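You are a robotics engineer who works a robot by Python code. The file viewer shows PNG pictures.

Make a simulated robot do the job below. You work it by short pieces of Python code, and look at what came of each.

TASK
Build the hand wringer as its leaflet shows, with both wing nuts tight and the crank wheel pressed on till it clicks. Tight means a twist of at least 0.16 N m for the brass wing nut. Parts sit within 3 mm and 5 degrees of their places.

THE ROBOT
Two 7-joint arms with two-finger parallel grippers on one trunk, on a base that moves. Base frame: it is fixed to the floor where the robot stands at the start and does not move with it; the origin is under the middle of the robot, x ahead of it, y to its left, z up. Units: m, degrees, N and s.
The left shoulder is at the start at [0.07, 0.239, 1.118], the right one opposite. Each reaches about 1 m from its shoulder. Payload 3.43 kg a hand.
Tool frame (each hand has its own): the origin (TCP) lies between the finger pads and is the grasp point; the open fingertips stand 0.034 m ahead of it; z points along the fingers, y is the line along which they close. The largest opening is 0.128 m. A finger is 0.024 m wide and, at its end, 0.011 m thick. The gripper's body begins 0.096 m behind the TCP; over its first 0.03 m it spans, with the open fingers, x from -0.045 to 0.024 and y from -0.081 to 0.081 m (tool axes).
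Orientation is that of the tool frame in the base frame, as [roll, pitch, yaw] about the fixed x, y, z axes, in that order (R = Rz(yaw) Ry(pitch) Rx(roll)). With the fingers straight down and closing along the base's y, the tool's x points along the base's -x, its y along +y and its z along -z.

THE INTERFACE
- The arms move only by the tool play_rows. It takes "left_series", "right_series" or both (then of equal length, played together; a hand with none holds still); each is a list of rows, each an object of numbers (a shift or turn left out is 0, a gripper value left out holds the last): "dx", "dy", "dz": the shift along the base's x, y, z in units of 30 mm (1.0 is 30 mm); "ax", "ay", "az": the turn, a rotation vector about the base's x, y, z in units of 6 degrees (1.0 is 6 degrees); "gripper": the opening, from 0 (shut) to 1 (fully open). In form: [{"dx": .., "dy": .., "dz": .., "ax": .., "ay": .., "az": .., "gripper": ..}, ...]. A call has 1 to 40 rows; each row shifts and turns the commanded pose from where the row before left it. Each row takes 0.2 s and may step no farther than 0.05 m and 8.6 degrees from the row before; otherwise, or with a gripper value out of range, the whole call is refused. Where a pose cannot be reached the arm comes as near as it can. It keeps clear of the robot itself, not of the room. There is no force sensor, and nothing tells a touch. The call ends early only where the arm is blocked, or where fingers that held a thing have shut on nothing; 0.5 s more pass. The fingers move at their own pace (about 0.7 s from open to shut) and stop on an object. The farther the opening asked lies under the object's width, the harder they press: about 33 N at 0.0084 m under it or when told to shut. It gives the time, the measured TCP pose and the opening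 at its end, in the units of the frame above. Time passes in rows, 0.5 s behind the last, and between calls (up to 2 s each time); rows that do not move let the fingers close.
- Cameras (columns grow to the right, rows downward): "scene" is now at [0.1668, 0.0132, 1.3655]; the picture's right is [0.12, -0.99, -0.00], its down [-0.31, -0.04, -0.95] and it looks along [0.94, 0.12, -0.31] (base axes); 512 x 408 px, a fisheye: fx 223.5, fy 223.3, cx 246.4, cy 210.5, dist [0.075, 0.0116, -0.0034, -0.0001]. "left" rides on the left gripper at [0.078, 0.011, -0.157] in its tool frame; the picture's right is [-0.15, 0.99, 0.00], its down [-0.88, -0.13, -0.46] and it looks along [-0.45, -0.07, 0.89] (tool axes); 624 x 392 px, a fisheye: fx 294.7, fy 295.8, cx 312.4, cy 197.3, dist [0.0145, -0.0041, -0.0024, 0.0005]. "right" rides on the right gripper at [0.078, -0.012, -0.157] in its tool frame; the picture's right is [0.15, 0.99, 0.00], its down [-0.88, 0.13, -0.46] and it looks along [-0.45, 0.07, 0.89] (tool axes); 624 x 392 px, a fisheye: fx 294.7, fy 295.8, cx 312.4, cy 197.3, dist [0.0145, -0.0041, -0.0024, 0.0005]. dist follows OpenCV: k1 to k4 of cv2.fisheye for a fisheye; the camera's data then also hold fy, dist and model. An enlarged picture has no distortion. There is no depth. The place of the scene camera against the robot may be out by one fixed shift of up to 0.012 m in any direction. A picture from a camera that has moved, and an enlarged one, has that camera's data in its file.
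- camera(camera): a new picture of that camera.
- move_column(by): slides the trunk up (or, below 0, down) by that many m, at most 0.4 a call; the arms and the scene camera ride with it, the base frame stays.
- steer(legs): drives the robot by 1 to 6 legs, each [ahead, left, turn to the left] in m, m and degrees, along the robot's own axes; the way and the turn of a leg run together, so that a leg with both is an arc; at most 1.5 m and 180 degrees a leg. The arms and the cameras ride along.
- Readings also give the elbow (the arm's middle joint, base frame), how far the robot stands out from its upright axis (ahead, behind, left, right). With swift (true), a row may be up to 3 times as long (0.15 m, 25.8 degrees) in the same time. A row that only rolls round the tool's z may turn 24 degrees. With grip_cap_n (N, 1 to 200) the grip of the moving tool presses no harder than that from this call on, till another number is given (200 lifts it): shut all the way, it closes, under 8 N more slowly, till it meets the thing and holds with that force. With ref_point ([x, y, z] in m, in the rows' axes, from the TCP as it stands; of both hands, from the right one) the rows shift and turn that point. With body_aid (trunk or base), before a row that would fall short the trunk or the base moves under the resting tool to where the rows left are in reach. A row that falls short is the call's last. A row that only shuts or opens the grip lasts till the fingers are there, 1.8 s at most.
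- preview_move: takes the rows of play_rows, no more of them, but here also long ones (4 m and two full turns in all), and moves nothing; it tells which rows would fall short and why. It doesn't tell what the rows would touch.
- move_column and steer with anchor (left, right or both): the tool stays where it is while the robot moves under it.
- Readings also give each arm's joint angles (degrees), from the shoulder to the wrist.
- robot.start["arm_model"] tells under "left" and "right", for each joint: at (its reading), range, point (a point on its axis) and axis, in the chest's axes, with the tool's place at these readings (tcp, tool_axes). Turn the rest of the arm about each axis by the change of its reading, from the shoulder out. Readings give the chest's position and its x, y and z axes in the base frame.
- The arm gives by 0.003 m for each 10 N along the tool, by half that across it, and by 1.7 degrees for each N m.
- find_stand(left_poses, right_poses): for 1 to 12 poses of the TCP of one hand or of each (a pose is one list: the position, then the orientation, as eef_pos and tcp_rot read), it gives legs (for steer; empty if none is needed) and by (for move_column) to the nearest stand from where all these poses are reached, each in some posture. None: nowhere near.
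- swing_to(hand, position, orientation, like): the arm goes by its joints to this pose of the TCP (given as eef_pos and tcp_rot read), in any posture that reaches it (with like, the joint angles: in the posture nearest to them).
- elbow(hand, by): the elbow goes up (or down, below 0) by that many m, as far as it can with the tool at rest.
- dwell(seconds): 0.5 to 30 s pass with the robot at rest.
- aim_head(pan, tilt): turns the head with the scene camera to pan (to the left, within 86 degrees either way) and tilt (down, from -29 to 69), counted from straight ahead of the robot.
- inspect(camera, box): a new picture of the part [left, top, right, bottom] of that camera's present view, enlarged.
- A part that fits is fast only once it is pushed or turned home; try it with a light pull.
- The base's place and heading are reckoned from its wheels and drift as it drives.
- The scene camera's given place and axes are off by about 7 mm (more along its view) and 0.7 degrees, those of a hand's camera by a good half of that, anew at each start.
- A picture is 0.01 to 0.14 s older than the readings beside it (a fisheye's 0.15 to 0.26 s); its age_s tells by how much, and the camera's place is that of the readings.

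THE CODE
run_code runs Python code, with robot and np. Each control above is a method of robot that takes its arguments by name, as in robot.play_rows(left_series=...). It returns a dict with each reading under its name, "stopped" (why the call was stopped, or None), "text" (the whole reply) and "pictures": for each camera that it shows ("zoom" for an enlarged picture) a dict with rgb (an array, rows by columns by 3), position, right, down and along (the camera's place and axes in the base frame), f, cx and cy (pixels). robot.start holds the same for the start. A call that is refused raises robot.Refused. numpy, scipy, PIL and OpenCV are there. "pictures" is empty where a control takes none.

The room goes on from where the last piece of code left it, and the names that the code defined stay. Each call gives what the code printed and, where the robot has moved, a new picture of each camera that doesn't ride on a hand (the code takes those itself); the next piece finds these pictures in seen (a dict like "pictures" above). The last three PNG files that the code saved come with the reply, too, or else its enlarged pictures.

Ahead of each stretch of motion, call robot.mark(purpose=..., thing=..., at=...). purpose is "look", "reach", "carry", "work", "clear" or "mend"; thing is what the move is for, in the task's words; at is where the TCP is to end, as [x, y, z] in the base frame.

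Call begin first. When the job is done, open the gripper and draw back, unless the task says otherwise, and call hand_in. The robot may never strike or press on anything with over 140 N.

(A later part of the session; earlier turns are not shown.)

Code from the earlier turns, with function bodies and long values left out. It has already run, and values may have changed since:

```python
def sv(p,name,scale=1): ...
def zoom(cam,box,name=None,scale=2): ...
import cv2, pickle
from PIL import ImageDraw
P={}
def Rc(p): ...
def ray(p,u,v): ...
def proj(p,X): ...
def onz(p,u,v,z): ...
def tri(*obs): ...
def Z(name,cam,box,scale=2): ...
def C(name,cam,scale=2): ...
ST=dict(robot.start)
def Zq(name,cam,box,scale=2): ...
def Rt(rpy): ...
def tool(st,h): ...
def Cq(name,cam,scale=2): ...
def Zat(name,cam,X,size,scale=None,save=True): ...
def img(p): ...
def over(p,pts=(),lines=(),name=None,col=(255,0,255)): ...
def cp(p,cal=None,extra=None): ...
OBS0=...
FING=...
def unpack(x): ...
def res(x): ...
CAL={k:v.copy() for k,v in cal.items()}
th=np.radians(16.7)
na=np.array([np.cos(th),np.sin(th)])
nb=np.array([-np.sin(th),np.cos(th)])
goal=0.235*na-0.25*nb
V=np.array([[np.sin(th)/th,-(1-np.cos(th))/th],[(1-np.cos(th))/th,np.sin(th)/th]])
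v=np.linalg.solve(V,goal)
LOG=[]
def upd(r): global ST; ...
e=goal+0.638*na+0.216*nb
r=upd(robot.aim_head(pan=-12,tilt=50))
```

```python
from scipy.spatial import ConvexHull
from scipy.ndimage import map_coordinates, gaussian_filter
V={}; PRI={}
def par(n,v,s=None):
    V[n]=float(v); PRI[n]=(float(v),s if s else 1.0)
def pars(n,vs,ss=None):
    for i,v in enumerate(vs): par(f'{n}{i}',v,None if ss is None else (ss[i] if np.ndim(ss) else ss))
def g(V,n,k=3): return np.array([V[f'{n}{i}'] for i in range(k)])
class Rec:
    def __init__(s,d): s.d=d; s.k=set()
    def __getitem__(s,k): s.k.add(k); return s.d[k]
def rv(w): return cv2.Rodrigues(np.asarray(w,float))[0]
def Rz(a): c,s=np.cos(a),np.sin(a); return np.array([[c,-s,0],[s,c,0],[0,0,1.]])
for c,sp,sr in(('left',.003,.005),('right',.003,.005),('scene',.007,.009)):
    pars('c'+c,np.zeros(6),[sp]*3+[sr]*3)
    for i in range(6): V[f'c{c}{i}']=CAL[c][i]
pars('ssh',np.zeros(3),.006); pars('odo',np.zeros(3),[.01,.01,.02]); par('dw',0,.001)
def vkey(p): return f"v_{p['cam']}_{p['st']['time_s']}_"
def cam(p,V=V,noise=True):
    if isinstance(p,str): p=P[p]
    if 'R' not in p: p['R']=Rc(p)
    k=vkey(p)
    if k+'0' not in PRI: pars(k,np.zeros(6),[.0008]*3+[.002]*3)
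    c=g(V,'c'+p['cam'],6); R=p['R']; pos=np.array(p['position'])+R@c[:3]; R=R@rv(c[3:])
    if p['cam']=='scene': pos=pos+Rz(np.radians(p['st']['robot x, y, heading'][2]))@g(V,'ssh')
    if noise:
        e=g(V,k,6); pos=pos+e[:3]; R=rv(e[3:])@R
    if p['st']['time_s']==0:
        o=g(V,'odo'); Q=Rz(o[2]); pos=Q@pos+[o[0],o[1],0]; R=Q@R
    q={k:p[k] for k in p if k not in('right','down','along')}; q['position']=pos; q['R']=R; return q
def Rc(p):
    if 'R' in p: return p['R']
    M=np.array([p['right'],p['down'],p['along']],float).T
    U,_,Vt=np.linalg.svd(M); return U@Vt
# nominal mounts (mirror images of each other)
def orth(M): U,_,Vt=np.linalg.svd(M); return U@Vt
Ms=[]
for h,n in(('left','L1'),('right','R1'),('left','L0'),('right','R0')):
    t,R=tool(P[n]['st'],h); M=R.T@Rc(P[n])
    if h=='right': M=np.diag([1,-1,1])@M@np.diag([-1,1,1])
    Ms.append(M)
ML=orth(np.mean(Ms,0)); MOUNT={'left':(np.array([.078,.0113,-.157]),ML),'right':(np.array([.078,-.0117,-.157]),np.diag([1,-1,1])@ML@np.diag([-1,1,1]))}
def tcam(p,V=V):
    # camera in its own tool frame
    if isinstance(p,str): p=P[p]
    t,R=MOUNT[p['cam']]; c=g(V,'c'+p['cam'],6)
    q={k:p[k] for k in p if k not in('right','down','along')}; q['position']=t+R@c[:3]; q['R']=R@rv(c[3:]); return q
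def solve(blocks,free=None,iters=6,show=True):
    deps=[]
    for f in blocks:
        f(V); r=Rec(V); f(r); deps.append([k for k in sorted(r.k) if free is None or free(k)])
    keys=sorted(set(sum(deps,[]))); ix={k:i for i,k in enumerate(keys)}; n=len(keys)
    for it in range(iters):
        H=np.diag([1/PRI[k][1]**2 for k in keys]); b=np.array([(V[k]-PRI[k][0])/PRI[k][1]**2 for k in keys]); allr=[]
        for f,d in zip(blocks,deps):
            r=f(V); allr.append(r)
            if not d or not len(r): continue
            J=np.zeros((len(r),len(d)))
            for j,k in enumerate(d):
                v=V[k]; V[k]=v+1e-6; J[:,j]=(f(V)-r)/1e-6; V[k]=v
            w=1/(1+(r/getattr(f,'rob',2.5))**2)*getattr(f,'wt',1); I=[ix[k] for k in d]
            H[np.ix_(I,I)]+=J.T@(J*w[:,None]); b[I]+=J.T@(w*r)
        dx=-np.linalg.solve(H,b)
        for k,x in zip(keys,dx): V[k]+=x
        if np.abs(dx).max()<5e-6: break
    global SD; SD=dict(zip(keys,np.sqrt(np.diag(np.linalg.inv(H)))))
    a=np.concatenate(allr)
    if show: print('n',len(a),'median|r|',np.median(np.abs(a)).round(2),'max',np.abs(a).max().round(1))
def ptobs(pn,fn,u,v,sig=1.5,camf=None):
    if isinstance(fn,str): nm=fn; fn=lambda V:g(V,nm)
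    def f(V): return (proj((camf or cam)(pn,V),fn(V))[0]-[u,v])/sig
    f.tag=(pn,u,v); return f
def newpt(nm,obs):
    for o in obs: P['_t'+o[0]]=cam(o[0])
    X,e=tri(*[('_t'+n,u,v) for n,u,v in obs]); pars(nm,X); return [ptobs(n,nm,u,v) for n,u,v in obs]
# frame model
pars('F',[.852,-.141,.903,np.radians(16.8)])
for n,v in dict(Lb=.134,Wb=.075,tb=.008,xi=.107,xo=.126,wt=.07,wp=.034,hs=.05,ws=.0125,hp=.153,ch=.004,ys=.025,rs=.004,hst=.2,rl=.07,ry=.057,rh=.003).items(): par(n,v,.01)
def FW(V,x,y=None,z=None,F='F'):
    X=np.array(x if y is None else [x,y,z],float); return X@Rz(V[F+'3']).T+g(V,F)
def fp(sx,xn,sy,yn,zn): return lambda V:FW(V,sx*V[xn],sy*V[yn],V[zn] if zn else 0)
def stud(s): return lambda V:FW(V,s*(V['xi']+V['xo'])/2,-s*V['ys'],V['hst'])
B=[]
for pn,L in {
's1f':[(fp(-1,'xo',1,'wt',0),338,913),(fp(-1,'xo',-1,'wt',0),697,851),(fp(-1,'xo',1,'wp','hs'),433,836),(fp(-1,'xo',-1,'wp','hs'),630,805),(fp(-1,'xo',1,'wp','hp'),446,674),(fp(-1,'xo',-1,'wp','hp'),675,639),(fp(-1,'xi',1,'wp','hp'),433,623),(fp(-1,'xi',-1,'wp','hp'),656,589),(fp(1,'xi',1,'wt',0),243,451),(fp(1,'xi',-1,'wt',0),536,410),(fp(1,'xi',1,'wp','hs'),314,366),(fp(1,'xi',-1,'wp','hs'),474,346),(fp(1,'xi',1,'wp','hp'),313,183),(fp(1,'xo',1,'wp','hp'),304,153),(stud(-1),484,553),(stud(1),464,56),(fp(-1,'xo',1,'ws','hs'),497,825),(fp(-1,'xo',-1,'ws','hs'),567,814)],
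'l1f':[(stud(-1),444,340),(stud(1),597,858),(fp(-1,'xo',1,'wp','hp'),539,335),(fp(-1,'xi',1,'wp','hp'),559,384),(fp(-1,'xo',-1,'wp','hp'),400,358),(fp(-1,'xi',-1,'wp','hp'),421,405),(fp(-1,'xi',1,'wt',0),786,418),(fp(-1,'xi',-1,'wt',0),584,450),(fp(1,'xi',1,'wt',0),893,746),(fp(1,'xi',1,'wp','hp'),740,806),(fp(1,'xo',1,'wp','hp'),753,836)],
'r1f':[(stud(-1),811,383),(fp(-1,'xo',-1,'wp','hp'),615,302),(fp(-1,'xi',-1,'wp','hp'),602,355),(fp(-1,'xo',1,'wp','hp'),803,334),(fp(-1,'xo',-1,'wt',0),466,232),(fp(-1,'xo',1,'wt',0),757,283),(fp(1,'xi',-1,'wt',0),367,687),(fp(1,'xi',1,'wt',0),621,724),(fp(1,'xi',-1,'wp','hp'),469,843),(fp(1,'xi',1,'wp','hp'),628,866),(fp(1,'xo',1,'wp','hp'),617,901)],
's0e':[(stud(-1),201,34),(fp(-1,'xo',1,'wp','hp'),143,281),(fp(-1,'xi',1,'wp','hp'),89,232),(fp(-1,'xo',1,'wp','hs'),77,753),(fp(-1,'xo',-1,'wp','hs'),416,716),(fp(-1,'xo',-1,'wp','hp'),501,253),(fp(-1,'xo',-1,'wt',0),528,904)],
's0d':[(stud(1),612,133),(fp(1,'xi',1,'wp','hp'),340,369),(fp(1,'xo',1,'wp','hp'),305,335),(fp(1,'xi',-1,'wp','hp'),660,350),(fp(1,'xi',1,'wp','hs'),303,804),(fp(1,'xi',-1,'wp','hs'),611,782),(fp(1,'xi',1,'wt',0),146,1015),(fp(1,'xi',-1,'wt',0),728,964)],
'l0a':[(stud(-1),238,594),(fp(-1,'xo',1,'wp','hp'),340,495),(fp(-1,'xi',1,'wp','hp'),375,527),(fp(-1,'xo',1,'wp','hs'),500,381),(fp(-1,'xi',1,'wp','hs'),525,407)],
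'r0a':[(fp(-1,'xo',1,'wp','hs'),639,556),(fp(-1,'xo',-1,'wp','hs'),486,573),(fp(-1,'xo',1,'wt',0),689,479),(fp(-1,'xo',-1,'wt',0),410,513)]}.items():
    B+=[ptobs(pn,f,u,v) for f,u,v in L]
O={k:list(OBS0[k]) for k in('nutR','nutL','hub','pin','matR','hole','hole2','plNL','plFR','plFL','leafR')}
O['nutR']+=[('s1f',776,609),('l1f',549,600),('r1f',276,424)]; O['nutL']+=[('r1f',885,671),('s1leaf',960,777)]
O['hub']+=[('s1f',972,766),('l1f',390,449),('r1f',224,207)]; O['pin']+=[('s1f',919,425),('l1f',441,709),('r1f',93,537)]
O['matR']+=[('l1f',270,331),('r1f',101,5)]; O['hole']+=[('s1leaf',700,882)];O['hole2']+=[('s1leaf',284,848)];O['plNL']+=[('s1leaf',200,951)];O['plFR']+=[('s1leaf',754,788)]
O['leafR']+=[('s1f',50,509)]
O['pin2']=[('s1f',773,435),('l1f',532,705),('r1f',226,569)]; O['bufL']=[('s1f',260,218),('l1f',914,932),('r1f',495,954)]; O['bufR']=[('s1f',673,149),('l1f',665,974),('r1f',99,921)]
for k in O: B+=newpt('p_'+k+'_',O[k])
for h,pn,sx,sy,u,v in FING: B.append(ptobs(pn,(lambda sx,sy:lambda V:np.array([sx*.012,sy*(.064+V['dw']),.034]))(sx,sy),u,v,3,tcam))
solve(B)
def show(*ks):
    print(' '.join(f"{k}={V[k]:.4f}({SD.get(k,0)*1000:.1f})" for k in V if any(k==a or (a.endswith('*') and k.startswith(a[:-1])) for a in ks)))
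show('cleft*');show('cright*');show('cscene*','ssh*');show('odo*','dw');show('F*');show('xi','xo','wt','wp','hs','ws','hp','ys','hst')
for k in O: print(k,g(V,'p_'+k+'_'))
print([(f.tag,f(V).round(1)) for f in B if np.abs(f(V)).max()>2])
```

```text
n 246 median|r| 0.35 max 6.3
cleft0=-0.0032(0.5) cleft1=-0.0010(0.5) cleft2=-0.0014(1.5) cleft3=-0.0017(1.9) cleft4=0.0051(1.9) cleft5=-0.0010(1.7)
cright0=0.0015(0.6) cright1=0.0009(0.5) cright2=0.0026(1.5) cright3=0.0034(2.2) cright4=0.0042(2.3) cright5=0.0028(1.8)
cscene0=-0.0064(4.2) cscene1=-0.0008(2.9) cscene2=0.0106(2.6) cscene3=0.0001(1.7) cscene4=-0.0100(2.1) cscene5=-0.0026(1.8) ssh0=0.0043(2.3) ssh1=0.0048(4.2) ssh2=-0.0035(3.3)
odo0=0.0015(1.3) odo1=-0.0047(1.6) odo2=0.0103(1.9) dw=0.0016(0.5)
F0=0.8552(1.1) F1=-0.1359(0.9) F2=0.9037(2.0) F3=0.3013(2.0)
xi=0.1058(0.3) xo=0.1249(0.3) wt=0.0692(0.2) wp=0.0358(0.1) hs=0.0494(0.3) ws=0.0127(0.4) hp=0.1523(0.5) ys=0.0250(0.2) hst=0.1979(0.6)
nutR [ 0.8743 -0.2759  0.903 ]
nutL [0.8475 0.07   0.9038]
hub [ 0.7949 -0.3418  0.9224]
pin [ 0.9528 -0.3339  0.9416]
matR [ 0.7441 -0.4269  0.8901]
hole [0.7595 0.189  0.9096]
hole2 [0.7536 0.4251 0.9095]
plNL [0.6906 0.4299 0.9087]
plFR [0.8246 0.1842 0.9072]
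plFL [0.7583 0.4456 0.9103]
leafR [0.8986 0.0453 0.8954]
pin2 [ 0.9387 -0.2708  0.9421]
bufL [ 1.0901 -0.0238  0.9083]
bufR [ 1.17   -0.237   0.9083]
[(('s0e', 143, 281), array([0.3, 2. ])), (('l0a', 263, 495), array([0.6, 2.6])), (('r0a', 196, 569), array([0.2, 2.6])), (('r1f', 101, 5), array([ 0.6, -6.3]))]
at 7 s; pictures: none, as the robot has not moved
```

```python
def perp(ax):
    ax=ax/np.linalg.norm(ax); r=np.array([0.3,0.5,0.81]); u=np.cross(ax,r); u/=np.linalg.norm(u); return ax,u,np.cross(ax,u)
def prism(A,Bq,skip=(),sideA=True,sideB=True,vert=True):
    A=np.array(A);Bq=np.array(Bq);n=len(A); E=[]
    for i in range(n):
        j=(i+1)%n
        if i not in skip:
            if sideA: E.append(('seg',A[i],A[j]))
            if sideB: E.append(('seg',Bq[i],Bq[j]))
        if vert: E.append(('seg',A[i],Bq[i]))
    return E+[('hull',np.r_[A,Bq])]
def cyl(A,Bq,r,ea=True,eb=True,sil=True):
    A=np.array(A);Bq=np.array(Bq); E=[('csolid',A,Bq,r)]
    if sil: E+=[('sil',A,Bq,r,1),('sil',A,Bq,r,-1)]
    if ea: E.append(('circ',A,Bq-A,r))
    if eb: E.append(('circ',Bq,Bq-A,r))
    return E
def box(T,x0,x1,y0,y1,z0,z1,**k):
    return prism(T([[x0,y0,z0],[x1,y0,z0],[x1,y1,z0],[x0,y1,z0]]),T([[x0,y0,z1],[x1,y0,z1],[x1,y1,z1],[x0,y1,z1]]),**k)
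def ev(e,t,c):
    t=t[:,None]
    if e[0]=='seg': return e[1]+(e[2]-e[1])*t
    if e[0]=='circ':
        a,u,w=perp(e[2]); return e[1]+e[3]*(np.cos(2*np.pi*t)*u+np.sin(2*np.pi*t)*w)
    if e[0]=='sil':
        a=e[2]-e[1]; a=a/np.linalg.norm(a); d=c-e[1]; d=d-a*(d@a); L=np.linalg.norm(d); d/=L; k=min(e[3]/L,.999)
        return e[1]+(e[2]-e[1])*t+e[3]*(k*d+e[4]*np.sqrt(1-k*k)*np.cross(a,d))
    if e[0]=='tor':
        a,u,w=perp(e[2]); rad=np.cos(2*np.pi*t)*u+np.sin(2*np.pi*t)*w; Cc=e[1]+e[3]*rad; tg=np.cross(a,rad)
        d=c-Cc; d=d-tg*np.sum(d*tg,1)[:,None]; L=np.linalg.norm(d,axis=1)[:,None]; d/=L; k=e[4]/L
        return Cc+e[4]*(k*d+e[5]*np.sqrt(1-k*k)*np.cross(tg,d))
def solids(E):
    S=[]
    for e in E:
        if e[0]=='hull': S.append(ConvexHull(e[1]).equations)
        if e[0]=='csolid':
            t=np.arange(32)/32; S.append(ConvexHull(np.r_[ev(('circ',e[1],e[2]-e[1],e[3]),t,0),ev(('circ',e[2],e[2]-e[1],e[3]),t,0)]).equations)
    return S
def visible(X,c,S):
    vis=np.ones(len(X),bool); D=c-X
    for q in S:
        num=-(X@q[:,:3].T+q[:,3]+.00012); den=D@q[:,:3].T; den=np.where(np.abs(den)<1e-12,1e-12,den); t=num/den
        t0=np.max(np.where(den<0,t,0),1).clip(0); t1=np.min(np.where(den>0,t,1),1).clip(None,1); vis&=~(t1>t0)
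    return vis
def samples(pc,E,occ=(),step=7,pad=3):
    S=solids(list(E)+list(occ)); out=[]; H,W=pc['rgb'].shape[:2]; s=pc.get('s',1); c=pc['position']
    for i,e in enumerate(E):
        if e[0] in('hull','csolid'): continue
        X=ev(e,np.linspace(0,1,17),c)
        if ((X-c)@Rc(pc)[:,2]).min()<.01: continue
        q=proj(pc,X); L=np.linalg.norm(np.diff(q,axis=0),axis=1).sum()/s
        if L<2*pad+2: continue
        n=int(min(max(L/step,1),250)); t=(pad+(np.arange(n)+.5)/n*(L-2*pad))/L
        X=ev(e,t,c); q=proj(pc,X); tg=proj(pc,ev(e,t+1e-4,c))-q; tg/=np.linalg.norm(tg,axis=1)[:,None]+1e-15
        ok=visible(X,c,S)&(q[:,0]>8*s)&(q[:,0]<(W-8)*s)&(q[:,1]>8*s)&(q[:,1]<(H-8)*s)
        if ok.any(): out.append((i,t[ok],q[ok],tg[ok]))
    return out
def gripper_solids(T,w):
    E=[]
    for s in(-1,1):
        E+=[('hull',T([[x,s*y,z] for x in(-.0135,.0135) for y,z in((w/2,.0355),(w/2+.014,.0355),(w/2+.02,0),(w/2+.028,-.1),(w/2,-.1))]))]
    E+=[('hull',T([[x,y,z] for x in(-.045,.026) for y in(-.085,.085) for z in(-.094,-.13)]))]
    return E
def own_occ(p,pc):
    if p['cam']=='scene': return []
    tc=tcam(p); T=lambda X:(np.array(X)-tc['position'])@tc['R']@pc['R'].T+pc['position']
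    return gripper_solids(T,p['st'][p['cam']+'_gripper_width'])
def all_occ(p,pc,camf):
    E=own_occ(p,pc)
    if camf is cam:
        for h in('left','right'):
            if h!=p['cam']:
                t,R=tool(p['st'],h); E+=gripper_solids(lambda X:np.array(X)@R.T+t,p['st'][h+'_gripper_width'])
    return E
def edges(pn,model,w=4,occ=(),camf=None,sig=.5,thr=2.0,step=7):
    camf=camf or cam; p=P[pn]; pc=camf(p); s=p.get('s',1)
    if 'G' not in p: p['G']=gaussian_filter(p['rgb'].astype(np.float32),(.7,.7,0))
    G=p['G']; M=[]; o=np.arange(-w-1,w+1.01,.25)
    for i,t,q,tg in samples(pc,model(V),list(occ)+all_occ(p,pc,camf),step):
        nr=np.stack([-tg[:,1],tg[:,0]],1); q0=(q+.5)/s-.5
        pts=q0[:,None,None]+nr[:,None,None]*o[None,:,None,None]+tg[:,None,None]*np.arange(-2,3.)[None,None,:,None]
        I=np.stack([map_coordinates(G[...,k],[pts[...,1],pts[...,0]],order=1,mode='nearest').mean(2) for k in range(3)],-1)
        gm=np.linalg.norm(I[:,4:]-I[:,:-4],axis=2); oo=o[2:-2]
        pk=np.zeros_like(gm,bool); pk[:,1:-1]=(gm[:,1:-1]>=gm[:,2:])&(gm[:,1:-1]>gm[:,:-2])
        sc=np.sqrt(gm)*pk*(gm>thr)*np.exp(-.5*(oo/(w*.7))**2); j=sc.argmax(1); n=np.arange(len(j)); ok=sc[n,j]>0
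        j=j.clip(1,len(oo)-2); a,b,c=gm[n,j-1],gm[n,j],gm[n,j+1]; d=oo[j]+.25*.5*(a-c)/np.minimum(a-2*b+c,-1e-6)
        if ok.any(): M.append((i,t[ok],(q+nr*d[:,None]*s)[ok],nr[ok],(sig*s*np.sqrt(1+(5/np.maximum(b,.1))**2))[ok]))
    if not M:
        f=lambda V:np.zeros(0); f.pn=pn; f.Q=np.zeros((0,2)); return f
    Q=np.concatenate([m[2] for m in M]);N=np.concatenate([m[3] for m in M]);Sg=np.concatenate([m[4] for m in M])
    def f(V):
        pc=camf(p,V); E=model(V); X=np.concatenate([ev(E[m[0]],m[1],pc['position']) for m in M])
        return np.sum((proj(pc,X)-Q)*N,1)/Sg
    f.rob=1.5; f.wt=.3; f.pn=pn; f.Q=Q; return f
def draw(pn,models,name=None,camf=None,occ=(),crop=None):
    camf=camf or cam; p=P[pn]; pc=camf(p); im=img(p); d=ImageDraw.Draw(im)
    E=sum([m(V) for m in models],[])
    for i,t,q,tg in samples(pc,E,list(occ)+all_occ(p,pc,camf),3,0):
        for u,v in q: d.ellipse([u-.2,v-.2,u+1.2,v+1.2],fill=(255,0,255))
    if crop: im=im.crop(crop)
    if name: im.save(name)
    return im
def frame(V,F='F'):
    R=Rz(V[F+'3']); o=g(V,F); T=lambda X:np.array(X)@R.T+o
    xi,xo,wt,wp,hs,ws,hp,ch=[V[k] for k in('xi','xo','wt','wp','hs','ws','hp','ch')]
    E=box(T,-.134,.134,-.075,.075,-.008,0)[-1:]
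    for s in(-1,1):
        pr=[(-wt,0),(wt,0),(wp,hs),(-wp,hs)]
        E+=prism(T([[s*xi,y,z] for y,z in pr]),T([[s*xo,y,z] for y,z in pr]),skip=(2,))
        for q in(-1,1):
            pr=[(q*ws,hs),(q*wp,hs),(q*wp,hp),(q*(ws+ch),hp),(q*ws,hp-V['ch2'])]
            E+=prism(T([[s*xi,y,z] for y,z in pr]),T([[s*xo,y,z] for y,z in pr]),skip=(0,))
        E+=cyl(T([s*(xi+xo)/2,-s*V['ys'],hp]),T([s*(xi+xo)/2,-s*V['ys'],V['hst']-.001]),V['rs'],True,False)
    return E
par('ch2',.004,.01)
Zat('s1n','scene',FW(V,-.115,0,.1),86,save=False); Zat('s1fa','scene',FW(V,.115,0,.1),86,save=False)
Zat('l1n','left',FW(V,-.115,0,.1),104,save=False); Zat('l1fa','left',FW(V,.115,0,.1),104,save=False)
Zat('r1n','right',FW(V,-.115,0,.1),104,save=False); Zat('r1fa','right',FW(V,.115,0,.1),104,save=False)
FP=['s0a','s0d','s0e','l0a','r0a','s1n','s1fa','l1n','l1fa','r1n','r1fa']
import time; t0=time.time()
for w in(4,2.5):
    EB=[edges(n,frame,w) for n in FP]; solve(B+EB,iters=4)
print(time.time()-t0)
show('cleft*');show('cright*');show('cscene*','ssh*');show('odo*','dw');show('F*');show('xi','xo','wt','wp','hs','ws','hp','ys','hst','ch','ch2','rs')
print([(f.pn,len(f.Q),np.median(np.abs(f(V))).round(2)) for f in EB])
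draw('s1n',[frame],'a.png');draw('r1n',[frame],'b.png')
```

```text
n 3181 median|r| 0.43 max 10.9
n 3171 median|r| 0.41 max 7.0
3.5094804763793945
cleft0=-0.0031(0.4) cleft1=-0.0009(0.4) cleft2=-0.0015(1.5) cleft3=-0.0012(1.4) cleft4=0.0043(1.6) cleft5=-0.0016(1.6)
cright0=0.0018(0.4) cright1=0.0008(0.4) cright2=0.0027(1.5) cright3=0.0030(1.6) cright4=0.0030(1.7) cright5=0.0023(1.6)
cscene0=-0.0061(4.1) cscene1=-0.0011(2.7) cscene2=0.0099(2.3) cscene3=0.0001(1.5) cscene4=-0.0109(1.8) cscene5=-0.0037(1.6) ssh0=0.0044(2.0) ssh1=0.0041(4.1) ssh2=-0.0039(3.1)
odo0=0.0014(1.1) odo1=-0.0044(1.3) odo2=0.0100(1.6) dw=0.0016(0.5)
F0=0.8553(0.8) F1=-0.1362(0.7) F2=0.9032(1.7) F3=0.3027(1.5)
xi=0.1056(0.2) xo=0.1251(0.2) wt=0.0698(0.1) wp=0.0360(0.1) hs=0.0498(0.1) ws=0.0130(0.0) hp=0.1531(0.3) ch=0.0028(0.1) ys=0.0250(0.1) rs=0.0038(0.0) hst=0.1986(0.4) ch2=0.0050(0.1)
[('s0a', 307, np.float64(0.39)), ('s0d', 407, np.float64(0.48)), ('s0e', 358, np.float64(0.51)), ('l0a', 191, np.float64(0.35)), ('r0a', 36, np.float64(0.21)), ('s1n', 330, np.float64(0.31)), ('s1fa', 269, np.float64(0.32)), ('l1n', 233, np.float64(0.27)), ('l1fa', 253, np.float64(0.56)), ('r1n', 253, np.float64(0.46)), ('r1fa', 288, np.float64(0.43))]
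at 7 s; pictures: a.png, b.png
```

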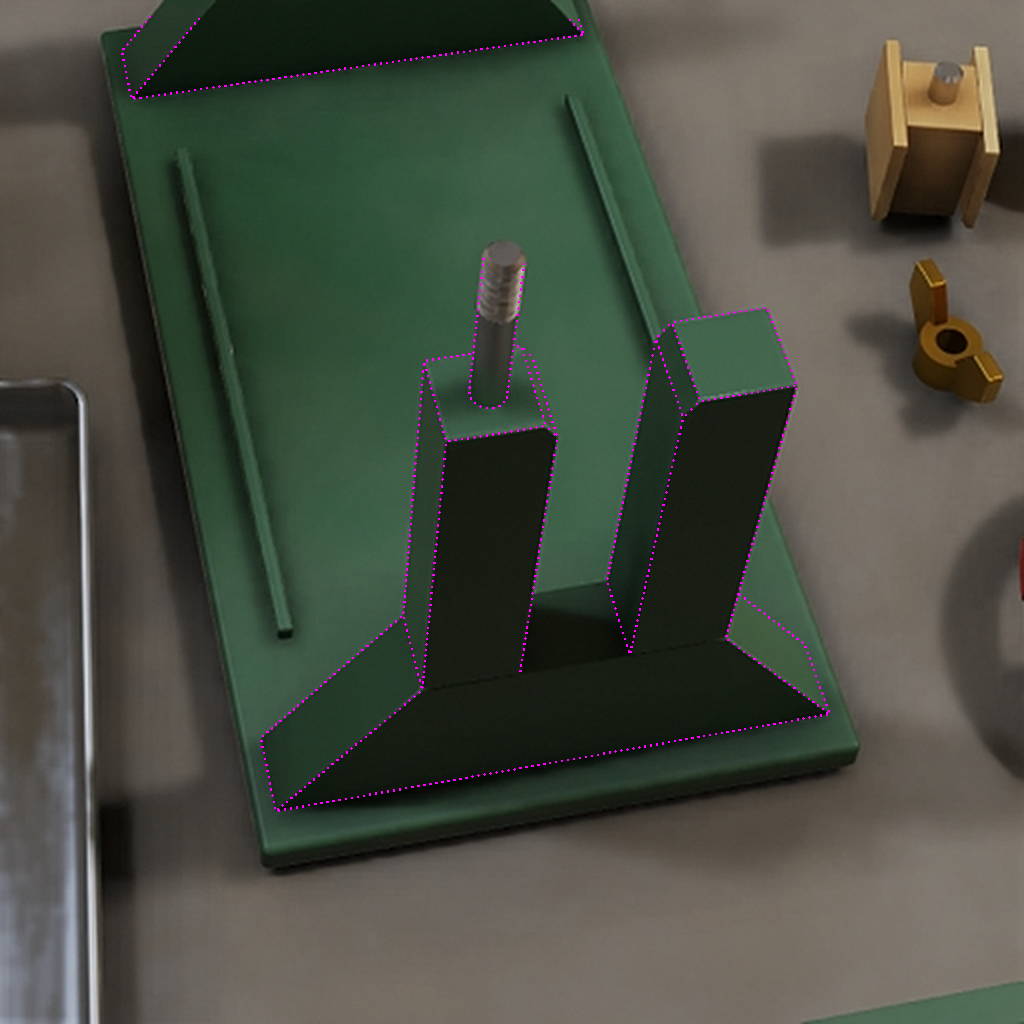

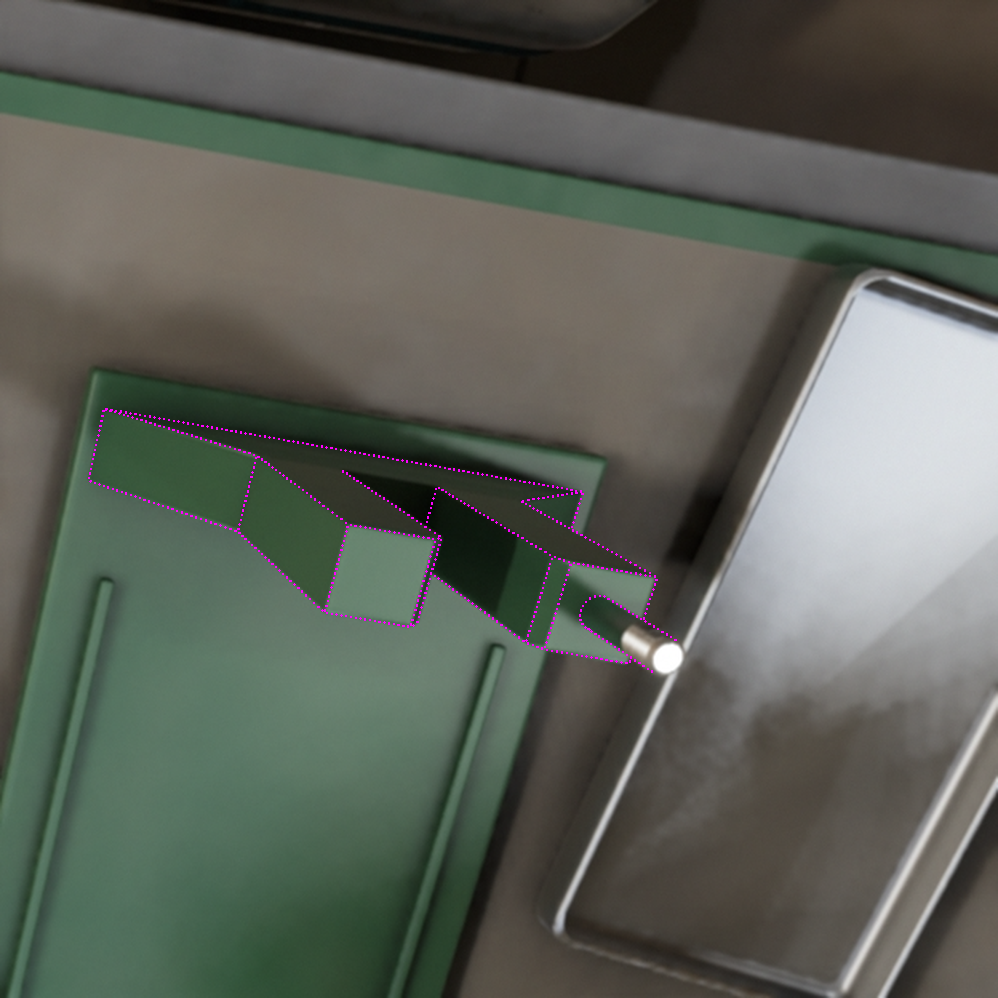

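```python
def T2(*obs):
    for o in obs: P['_t'+o[0]]=cam(o[0])
    X,e=tri(*[('_t'+n,u,v) for n,u,v in obs]); return X,[float(a) for a in e]
def toF(X): return (np.array(X)-g(V,'F'))@Rz(V['F3'])
print('rib',toF(T2(('s1n',285,630),('r1n',497,648))[0]),toF(T2(('s1f',530,451),('r1f',399,646),('l1f',717,733))[0]))
def pose6(V,n):
    R=Rz(V[n+'3'])@rv([V[n+'4'],V[n+'5'],0]); o=g(V,n); return lambda X:np.array(X)@R.T+o
def newpose(n,X,yaw,tilt=.0005): pars(n,list(X)+[np.radians(yaw),0,0],[.02,.02,.02,.3,tilt,tilt])
for n,v in dict(tl=.098,tw=.055,thh=.018,tr=.006).items(): par(n,v,.005)
def trayM(T,V):
    l,w,h,r=V['tl'],V['tw'],V['thh'],.009
    E=[]
    for z in(h-.0007,.001):
        for s in(-1,1): E+=[('seg',T([-l+r,s*w,z]),T([l-r,s*w,z])),('seg',T([s*l,-w+r,z]),T([s*l,w-r,z]))]
    return E+box(T,-l,l,-w,w,.001,h-.0007)[-1:]
def mk(M,n): return lambda V:M(pose6(V,n),V)
a=T2(('s1f',211,642),('l1f',882,591),('r1f',744,552))[0]; b=T2(('s0c',718,722),('l0b',72,321),('l1f',812,228),('r1f',933,149))[0]; c=T2(*OBS0['trNL'])[0]; d=T2(*OBS0['trFL'])[0]
print(a,b,c,d)
newpose('TR',(a+b+c+d)/4-[0,0,.018],np.degrees(np.arctan2(*(a-b+d-c)[1::-1])))
for n,v in dict(rr=.022,rL=.1,br=.012,bL=.126,bLw=.132,bLw2=.126,sr=.006,sL=.154,cL=.104,cr=.018).items(): par(n,v,.005)
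def rollB(T,V):
    E=cyl(T([-V['rL'],0,0]),T([V['rL'],0,0]),V['rr'],False,False)
    for s in(-1,1): E+=cyl(T([s*V['cL'],0,0]),T([s*V['bL'],0,0]),V['br'],False,True)+cyl(T([s*V['rL'],0,0]),T([s*V['cL'],0,0]),V['cr'],False,True,False)
    return E
def rollW(T,V):
    E=cyl(T([-V['rL'],0,0]),T([V['rL'],0,0]),V['rr'],False,False)
    for s,k in((-1,'bLw'),(1,'bLw2')): E+=cyl(T([s*V['cL'],0,0]),T([s*V[k],0,0]),V['br'],False,True)+cyl(T([s*V['rL'],0,0]),T([s*V['cL'],0,0]),V['cr'],False,True,False)
    return E+cyl(T([-V['bLw'],0,0]),T([-V['sL'],0,0]),V['sr'],False,True)
for nm,e1,e2 in(('RB',[('s0b',232,618),('l0c',584,287)],[('s0b',790,551),('l0c',152,504)]),('RW',[('s0b',292,441),('l0c',653,500)],[('s0b',770,392),('l0c',250,683)])):
    a=T2(*e1)[0];b=T2(*e2)[0]; print(nm,a,b,np.linalg.norm(a-b)); newpose(nm,(a+b)/2,np.degrees(np.arctan2(*(a-b)[1::-1])))
for c_ in('scene','left','right'):
    Zat(c_[0]+'1t',c_,g(V,'TR'),110 if c_=='scene' else 120,save=False)
    Zat(c_[0]+'1r',c_,g(V,'RW'),130 if c_!='left' else 170,save=False)
MS=[mk(trayM,'TR'),mk(rollB,'RB'),mk(rollW,'RW')]
draw('l0c',MS,'a.png');draw('s1t',MS,'b.png');draw('s1r',MS,'c.png')
```

```text
rib [-0.0789  0.0584  0.0022] [ 0.0787 -0.0583  0.0044]
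[ 0.8257 -0.041   0.9111] [ 0.6347 -0.0745  0.9118] [0.6156 0.0291 0.9134] [0.8073 0.0626 0.9128]
RB [0.5628 0.3162 0.9173] [0.6227 0.125  0.9163] 0.2003612159763971
RW [0.6492 0.342  0.9181] [0.7089 0.152  0.9168] 0.1991779745923625
at 7 s; pictures: a.png, b.png, c.png
```

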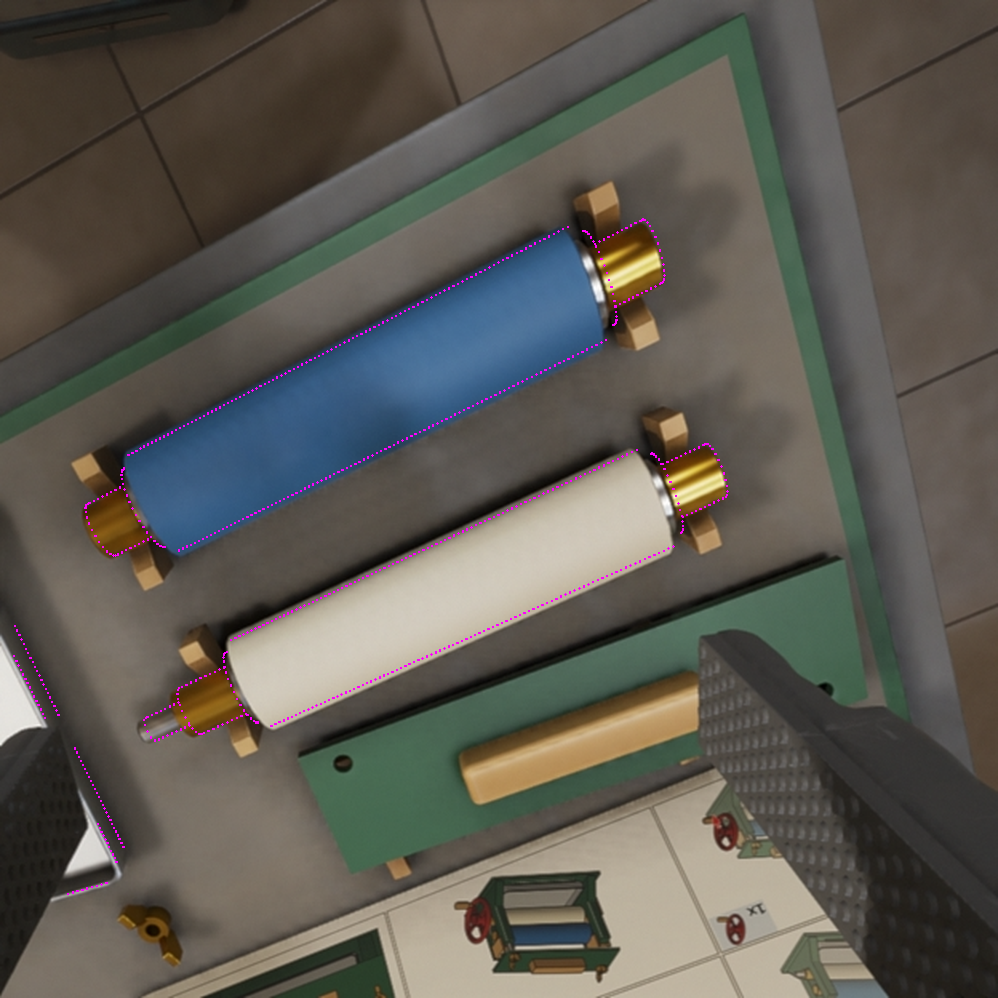

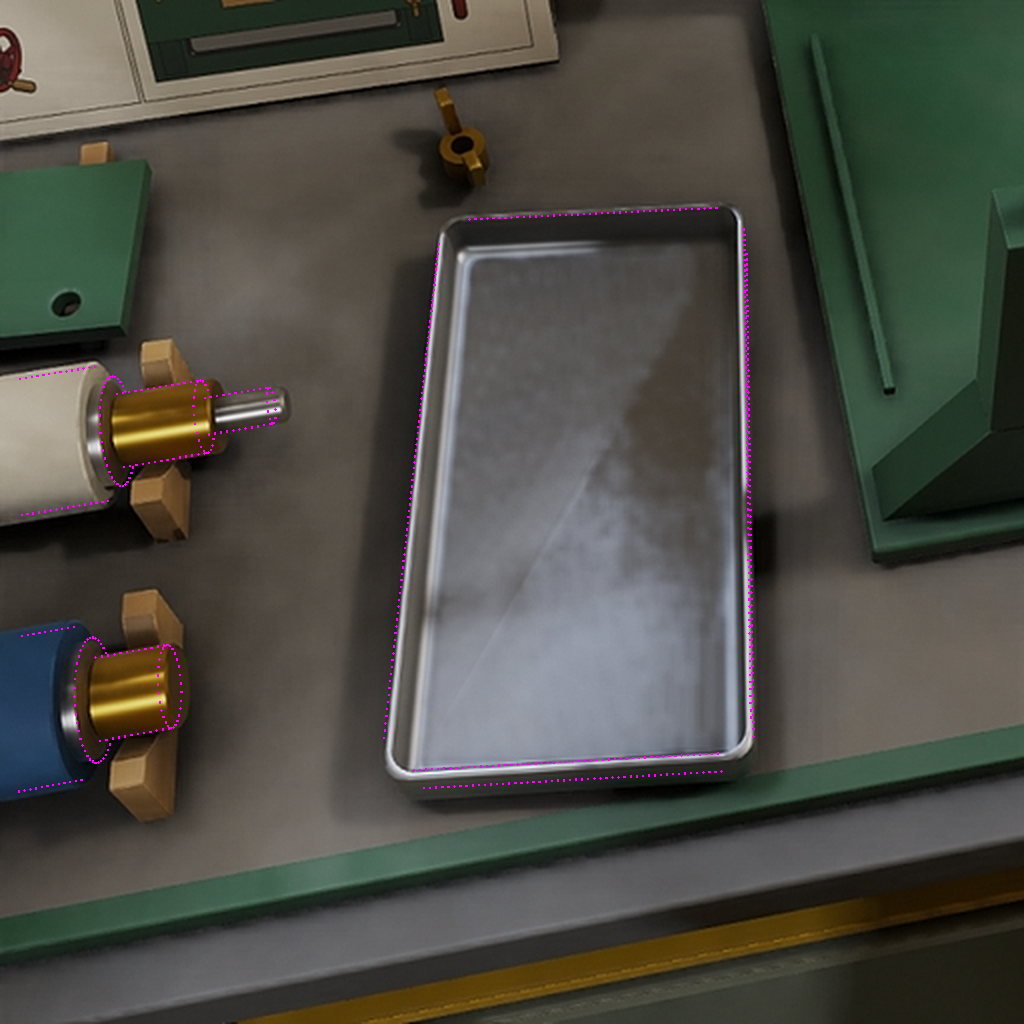

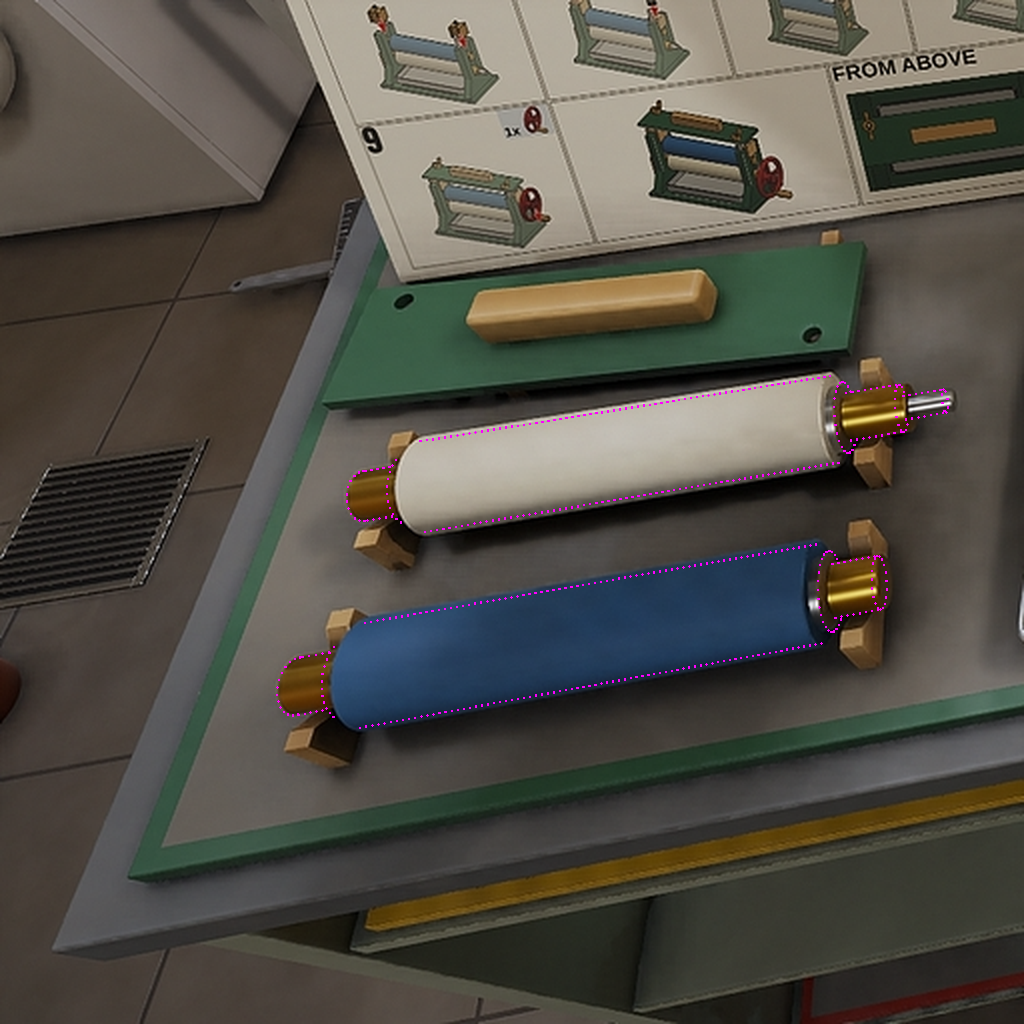

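```python
V['rr']=.023;V['bLw']=.135;V['sL']=.157;V['cL']=.1035;V['rL']=.099;V['tl']=.1
V['RB1']-=.001;V['RW1']-=.001;V['RB0']+=.0008
def rollC(T,V,ks):
    E=cyl(T([-V['rL'],0,0]),T([V['rL'],0,0]),V['rr'],True,True)
    for s,k in zip((-1,1),ks): E+=cyl(T([s*V['cL'],0,0]),T([s*V[k],0,0]),V['br'],True,True)+cyl(T([s*V['rL'],0,0]),T([s*V['cL'],0,0]),V['cr'],False,True,False)
    return E
def rollB(T,V): return rollC(T,V,('bL','bL'))
def rollW(T,V): return rollC(T,V,('bLw','bLw2'))+cyl(T([-V['bLw'],0,0]),T([-V['sL'],0,0]),V['sr'],False,True)
for n,v in dict(pl=.135,pw=.035,pt=.006,hx=.1155,hy=.025,hr=.005,gl=.06,gw=.012,gh=.02).items(): par(n,v,.005)
def plate(T,V):
    E=box(T,-V['pl'],V['pl'],-V['pw'],V['pw'],-V['pt'],0)
    for s in(-1,1): E.append(('circ',T([s*V['hx'],-s*V['hy'],0]),T([0,0,1])-T([0,0,0]),V['hr']))
    return E+box(T,-.061,.061,-.0125,.0125,0,.021)[-1:]
a=g(V,'p_hole_');b=g(V,'p_hole2_');d=g(V,'p_plFL_')-g(V,'p_plFR_'); newpose('PL',(a+b)/2,np.degrees(np.arctan2(d[1],d[0])))
MS=[mk(trayM,'TR'),mk(rollB,'RB'),mk(rollW,'RW'),mk(plate,'PL')]
def both(*ms): return lambda V:sum([m(V) for m in ms],[])
m3=both(*MS[1:])
for w in(5,3,2.5):
    EB2=[edges(n,m3,w) for n in('s0b','l0c','l0b','s1r','l1r','r1r','s1t')]+[edges(n,MS[0],w,sig=1.5) for n in('s0c','l0b','s1t','l1t','r1t')]
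    solve(B+EB+EB2,iters=3)
show('cleft*');show('cright*');show('F*');show('xi','xo','wt','wp','hs','ws','hp','ys','hst','ch','ch2','rs')
show('TR*','tl','tw','thh');show('RB*','RW*');show('rr','rL','br','bL','bLw','bLw2','sr','sL','cL','cr');show('PL*','pl','pw','pt','hx','hy','hr')
draw('l1r',MS,'a.png');draw('r1t',MS,'b.png')
p=Zat('s1sh','scene',pose6(V,'RW')([-.14,0,0]),30)
```

```text
n 6587 median|r| 0.43 max 18.4
n 6764 median|r| 0.36 max 6.7
n 6843 median|r| 0.35 max 6.7
cleft0=-0.0032(0.4) cleft1=-0.0007(0.4) cleft2=-0.0016(1.4) cleft3=-0.0005(1.4) cleft4=0.0047(1.5) cleft5=-0.0011(1.6)
cright0=0.0017(0.4) cright1=0.0009(0.4) cright2=0.0027(1.4) cright3=0.0032(1.6) cright4=0.0034(1.7) cright5=0.0019(1.6)
F0=0.8551(0.8) F1=-0.1361(0.7) F2=0.9033(1.6) F3=0.3031(1.5)
xi=0.1055(0.2) xo=0.1251(0.2) wt=0.0698(0.1) wp=0.0359(0.1) hs=0.0497(0.1) ws=0.0130(0.0) hp=0.1529(0.3) ch=0.0028(0.1) ys=0.0250(0.1) rs=0.0038(0.0) hst=0.1984(0.4) ch2=0.0050(0.1)
tl=0.0996(0.2) tw=0.0546(0.1) thh=0.0197(0.5) TR0=0.7206(0.8) TR1=-0.0062(0.7) TR2=0.8931(1.7) TR3=0.1804(2.1) TR4=0.0001(0.5) TR5=-0.0000(0.5)
RB0=0.5935(0.9) RB1=0.2193(0.9) RB2=0.9159(1.6) RB3=1.8746(1.5) RB4=0.0000(0.5) RB5=0.0001(0.5) RW0=0.6796(0.9) RW1=0.2462(0.9) RW2=0.9163(1.6) RW3=1.8746(1.5) RW4=0.0000(0.5) RW5=-0.0001(0.4)
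rr=0.0240(0.0) rL=0.0981(0.2) br=0.0121(0.1) bL=0.1268(0.2) bLw=0.1358(0.3) bLw2=0.1266(0.3) sr=0.0058(0.1) sL=0.1569(0.4) cL=0.1025(0.2) cr=0.0169(0.1)
pl=0.1354(0.2) pw=0.0361(0.1) pt=0.0000(0.1) hx=0.1153(0.3) hy=0.0250(0.2) hr=0.0048(0.1) PL0=0.7562(1.0) PL1=0.3064(0.9) PL2=0.9090(1.6) PL3=1.8107(1.5) PL4=-0.0001(0.5) PL5=-0.0002(0.4)
at 7 s; pictures: a.png, b.png, s1sh.png
```

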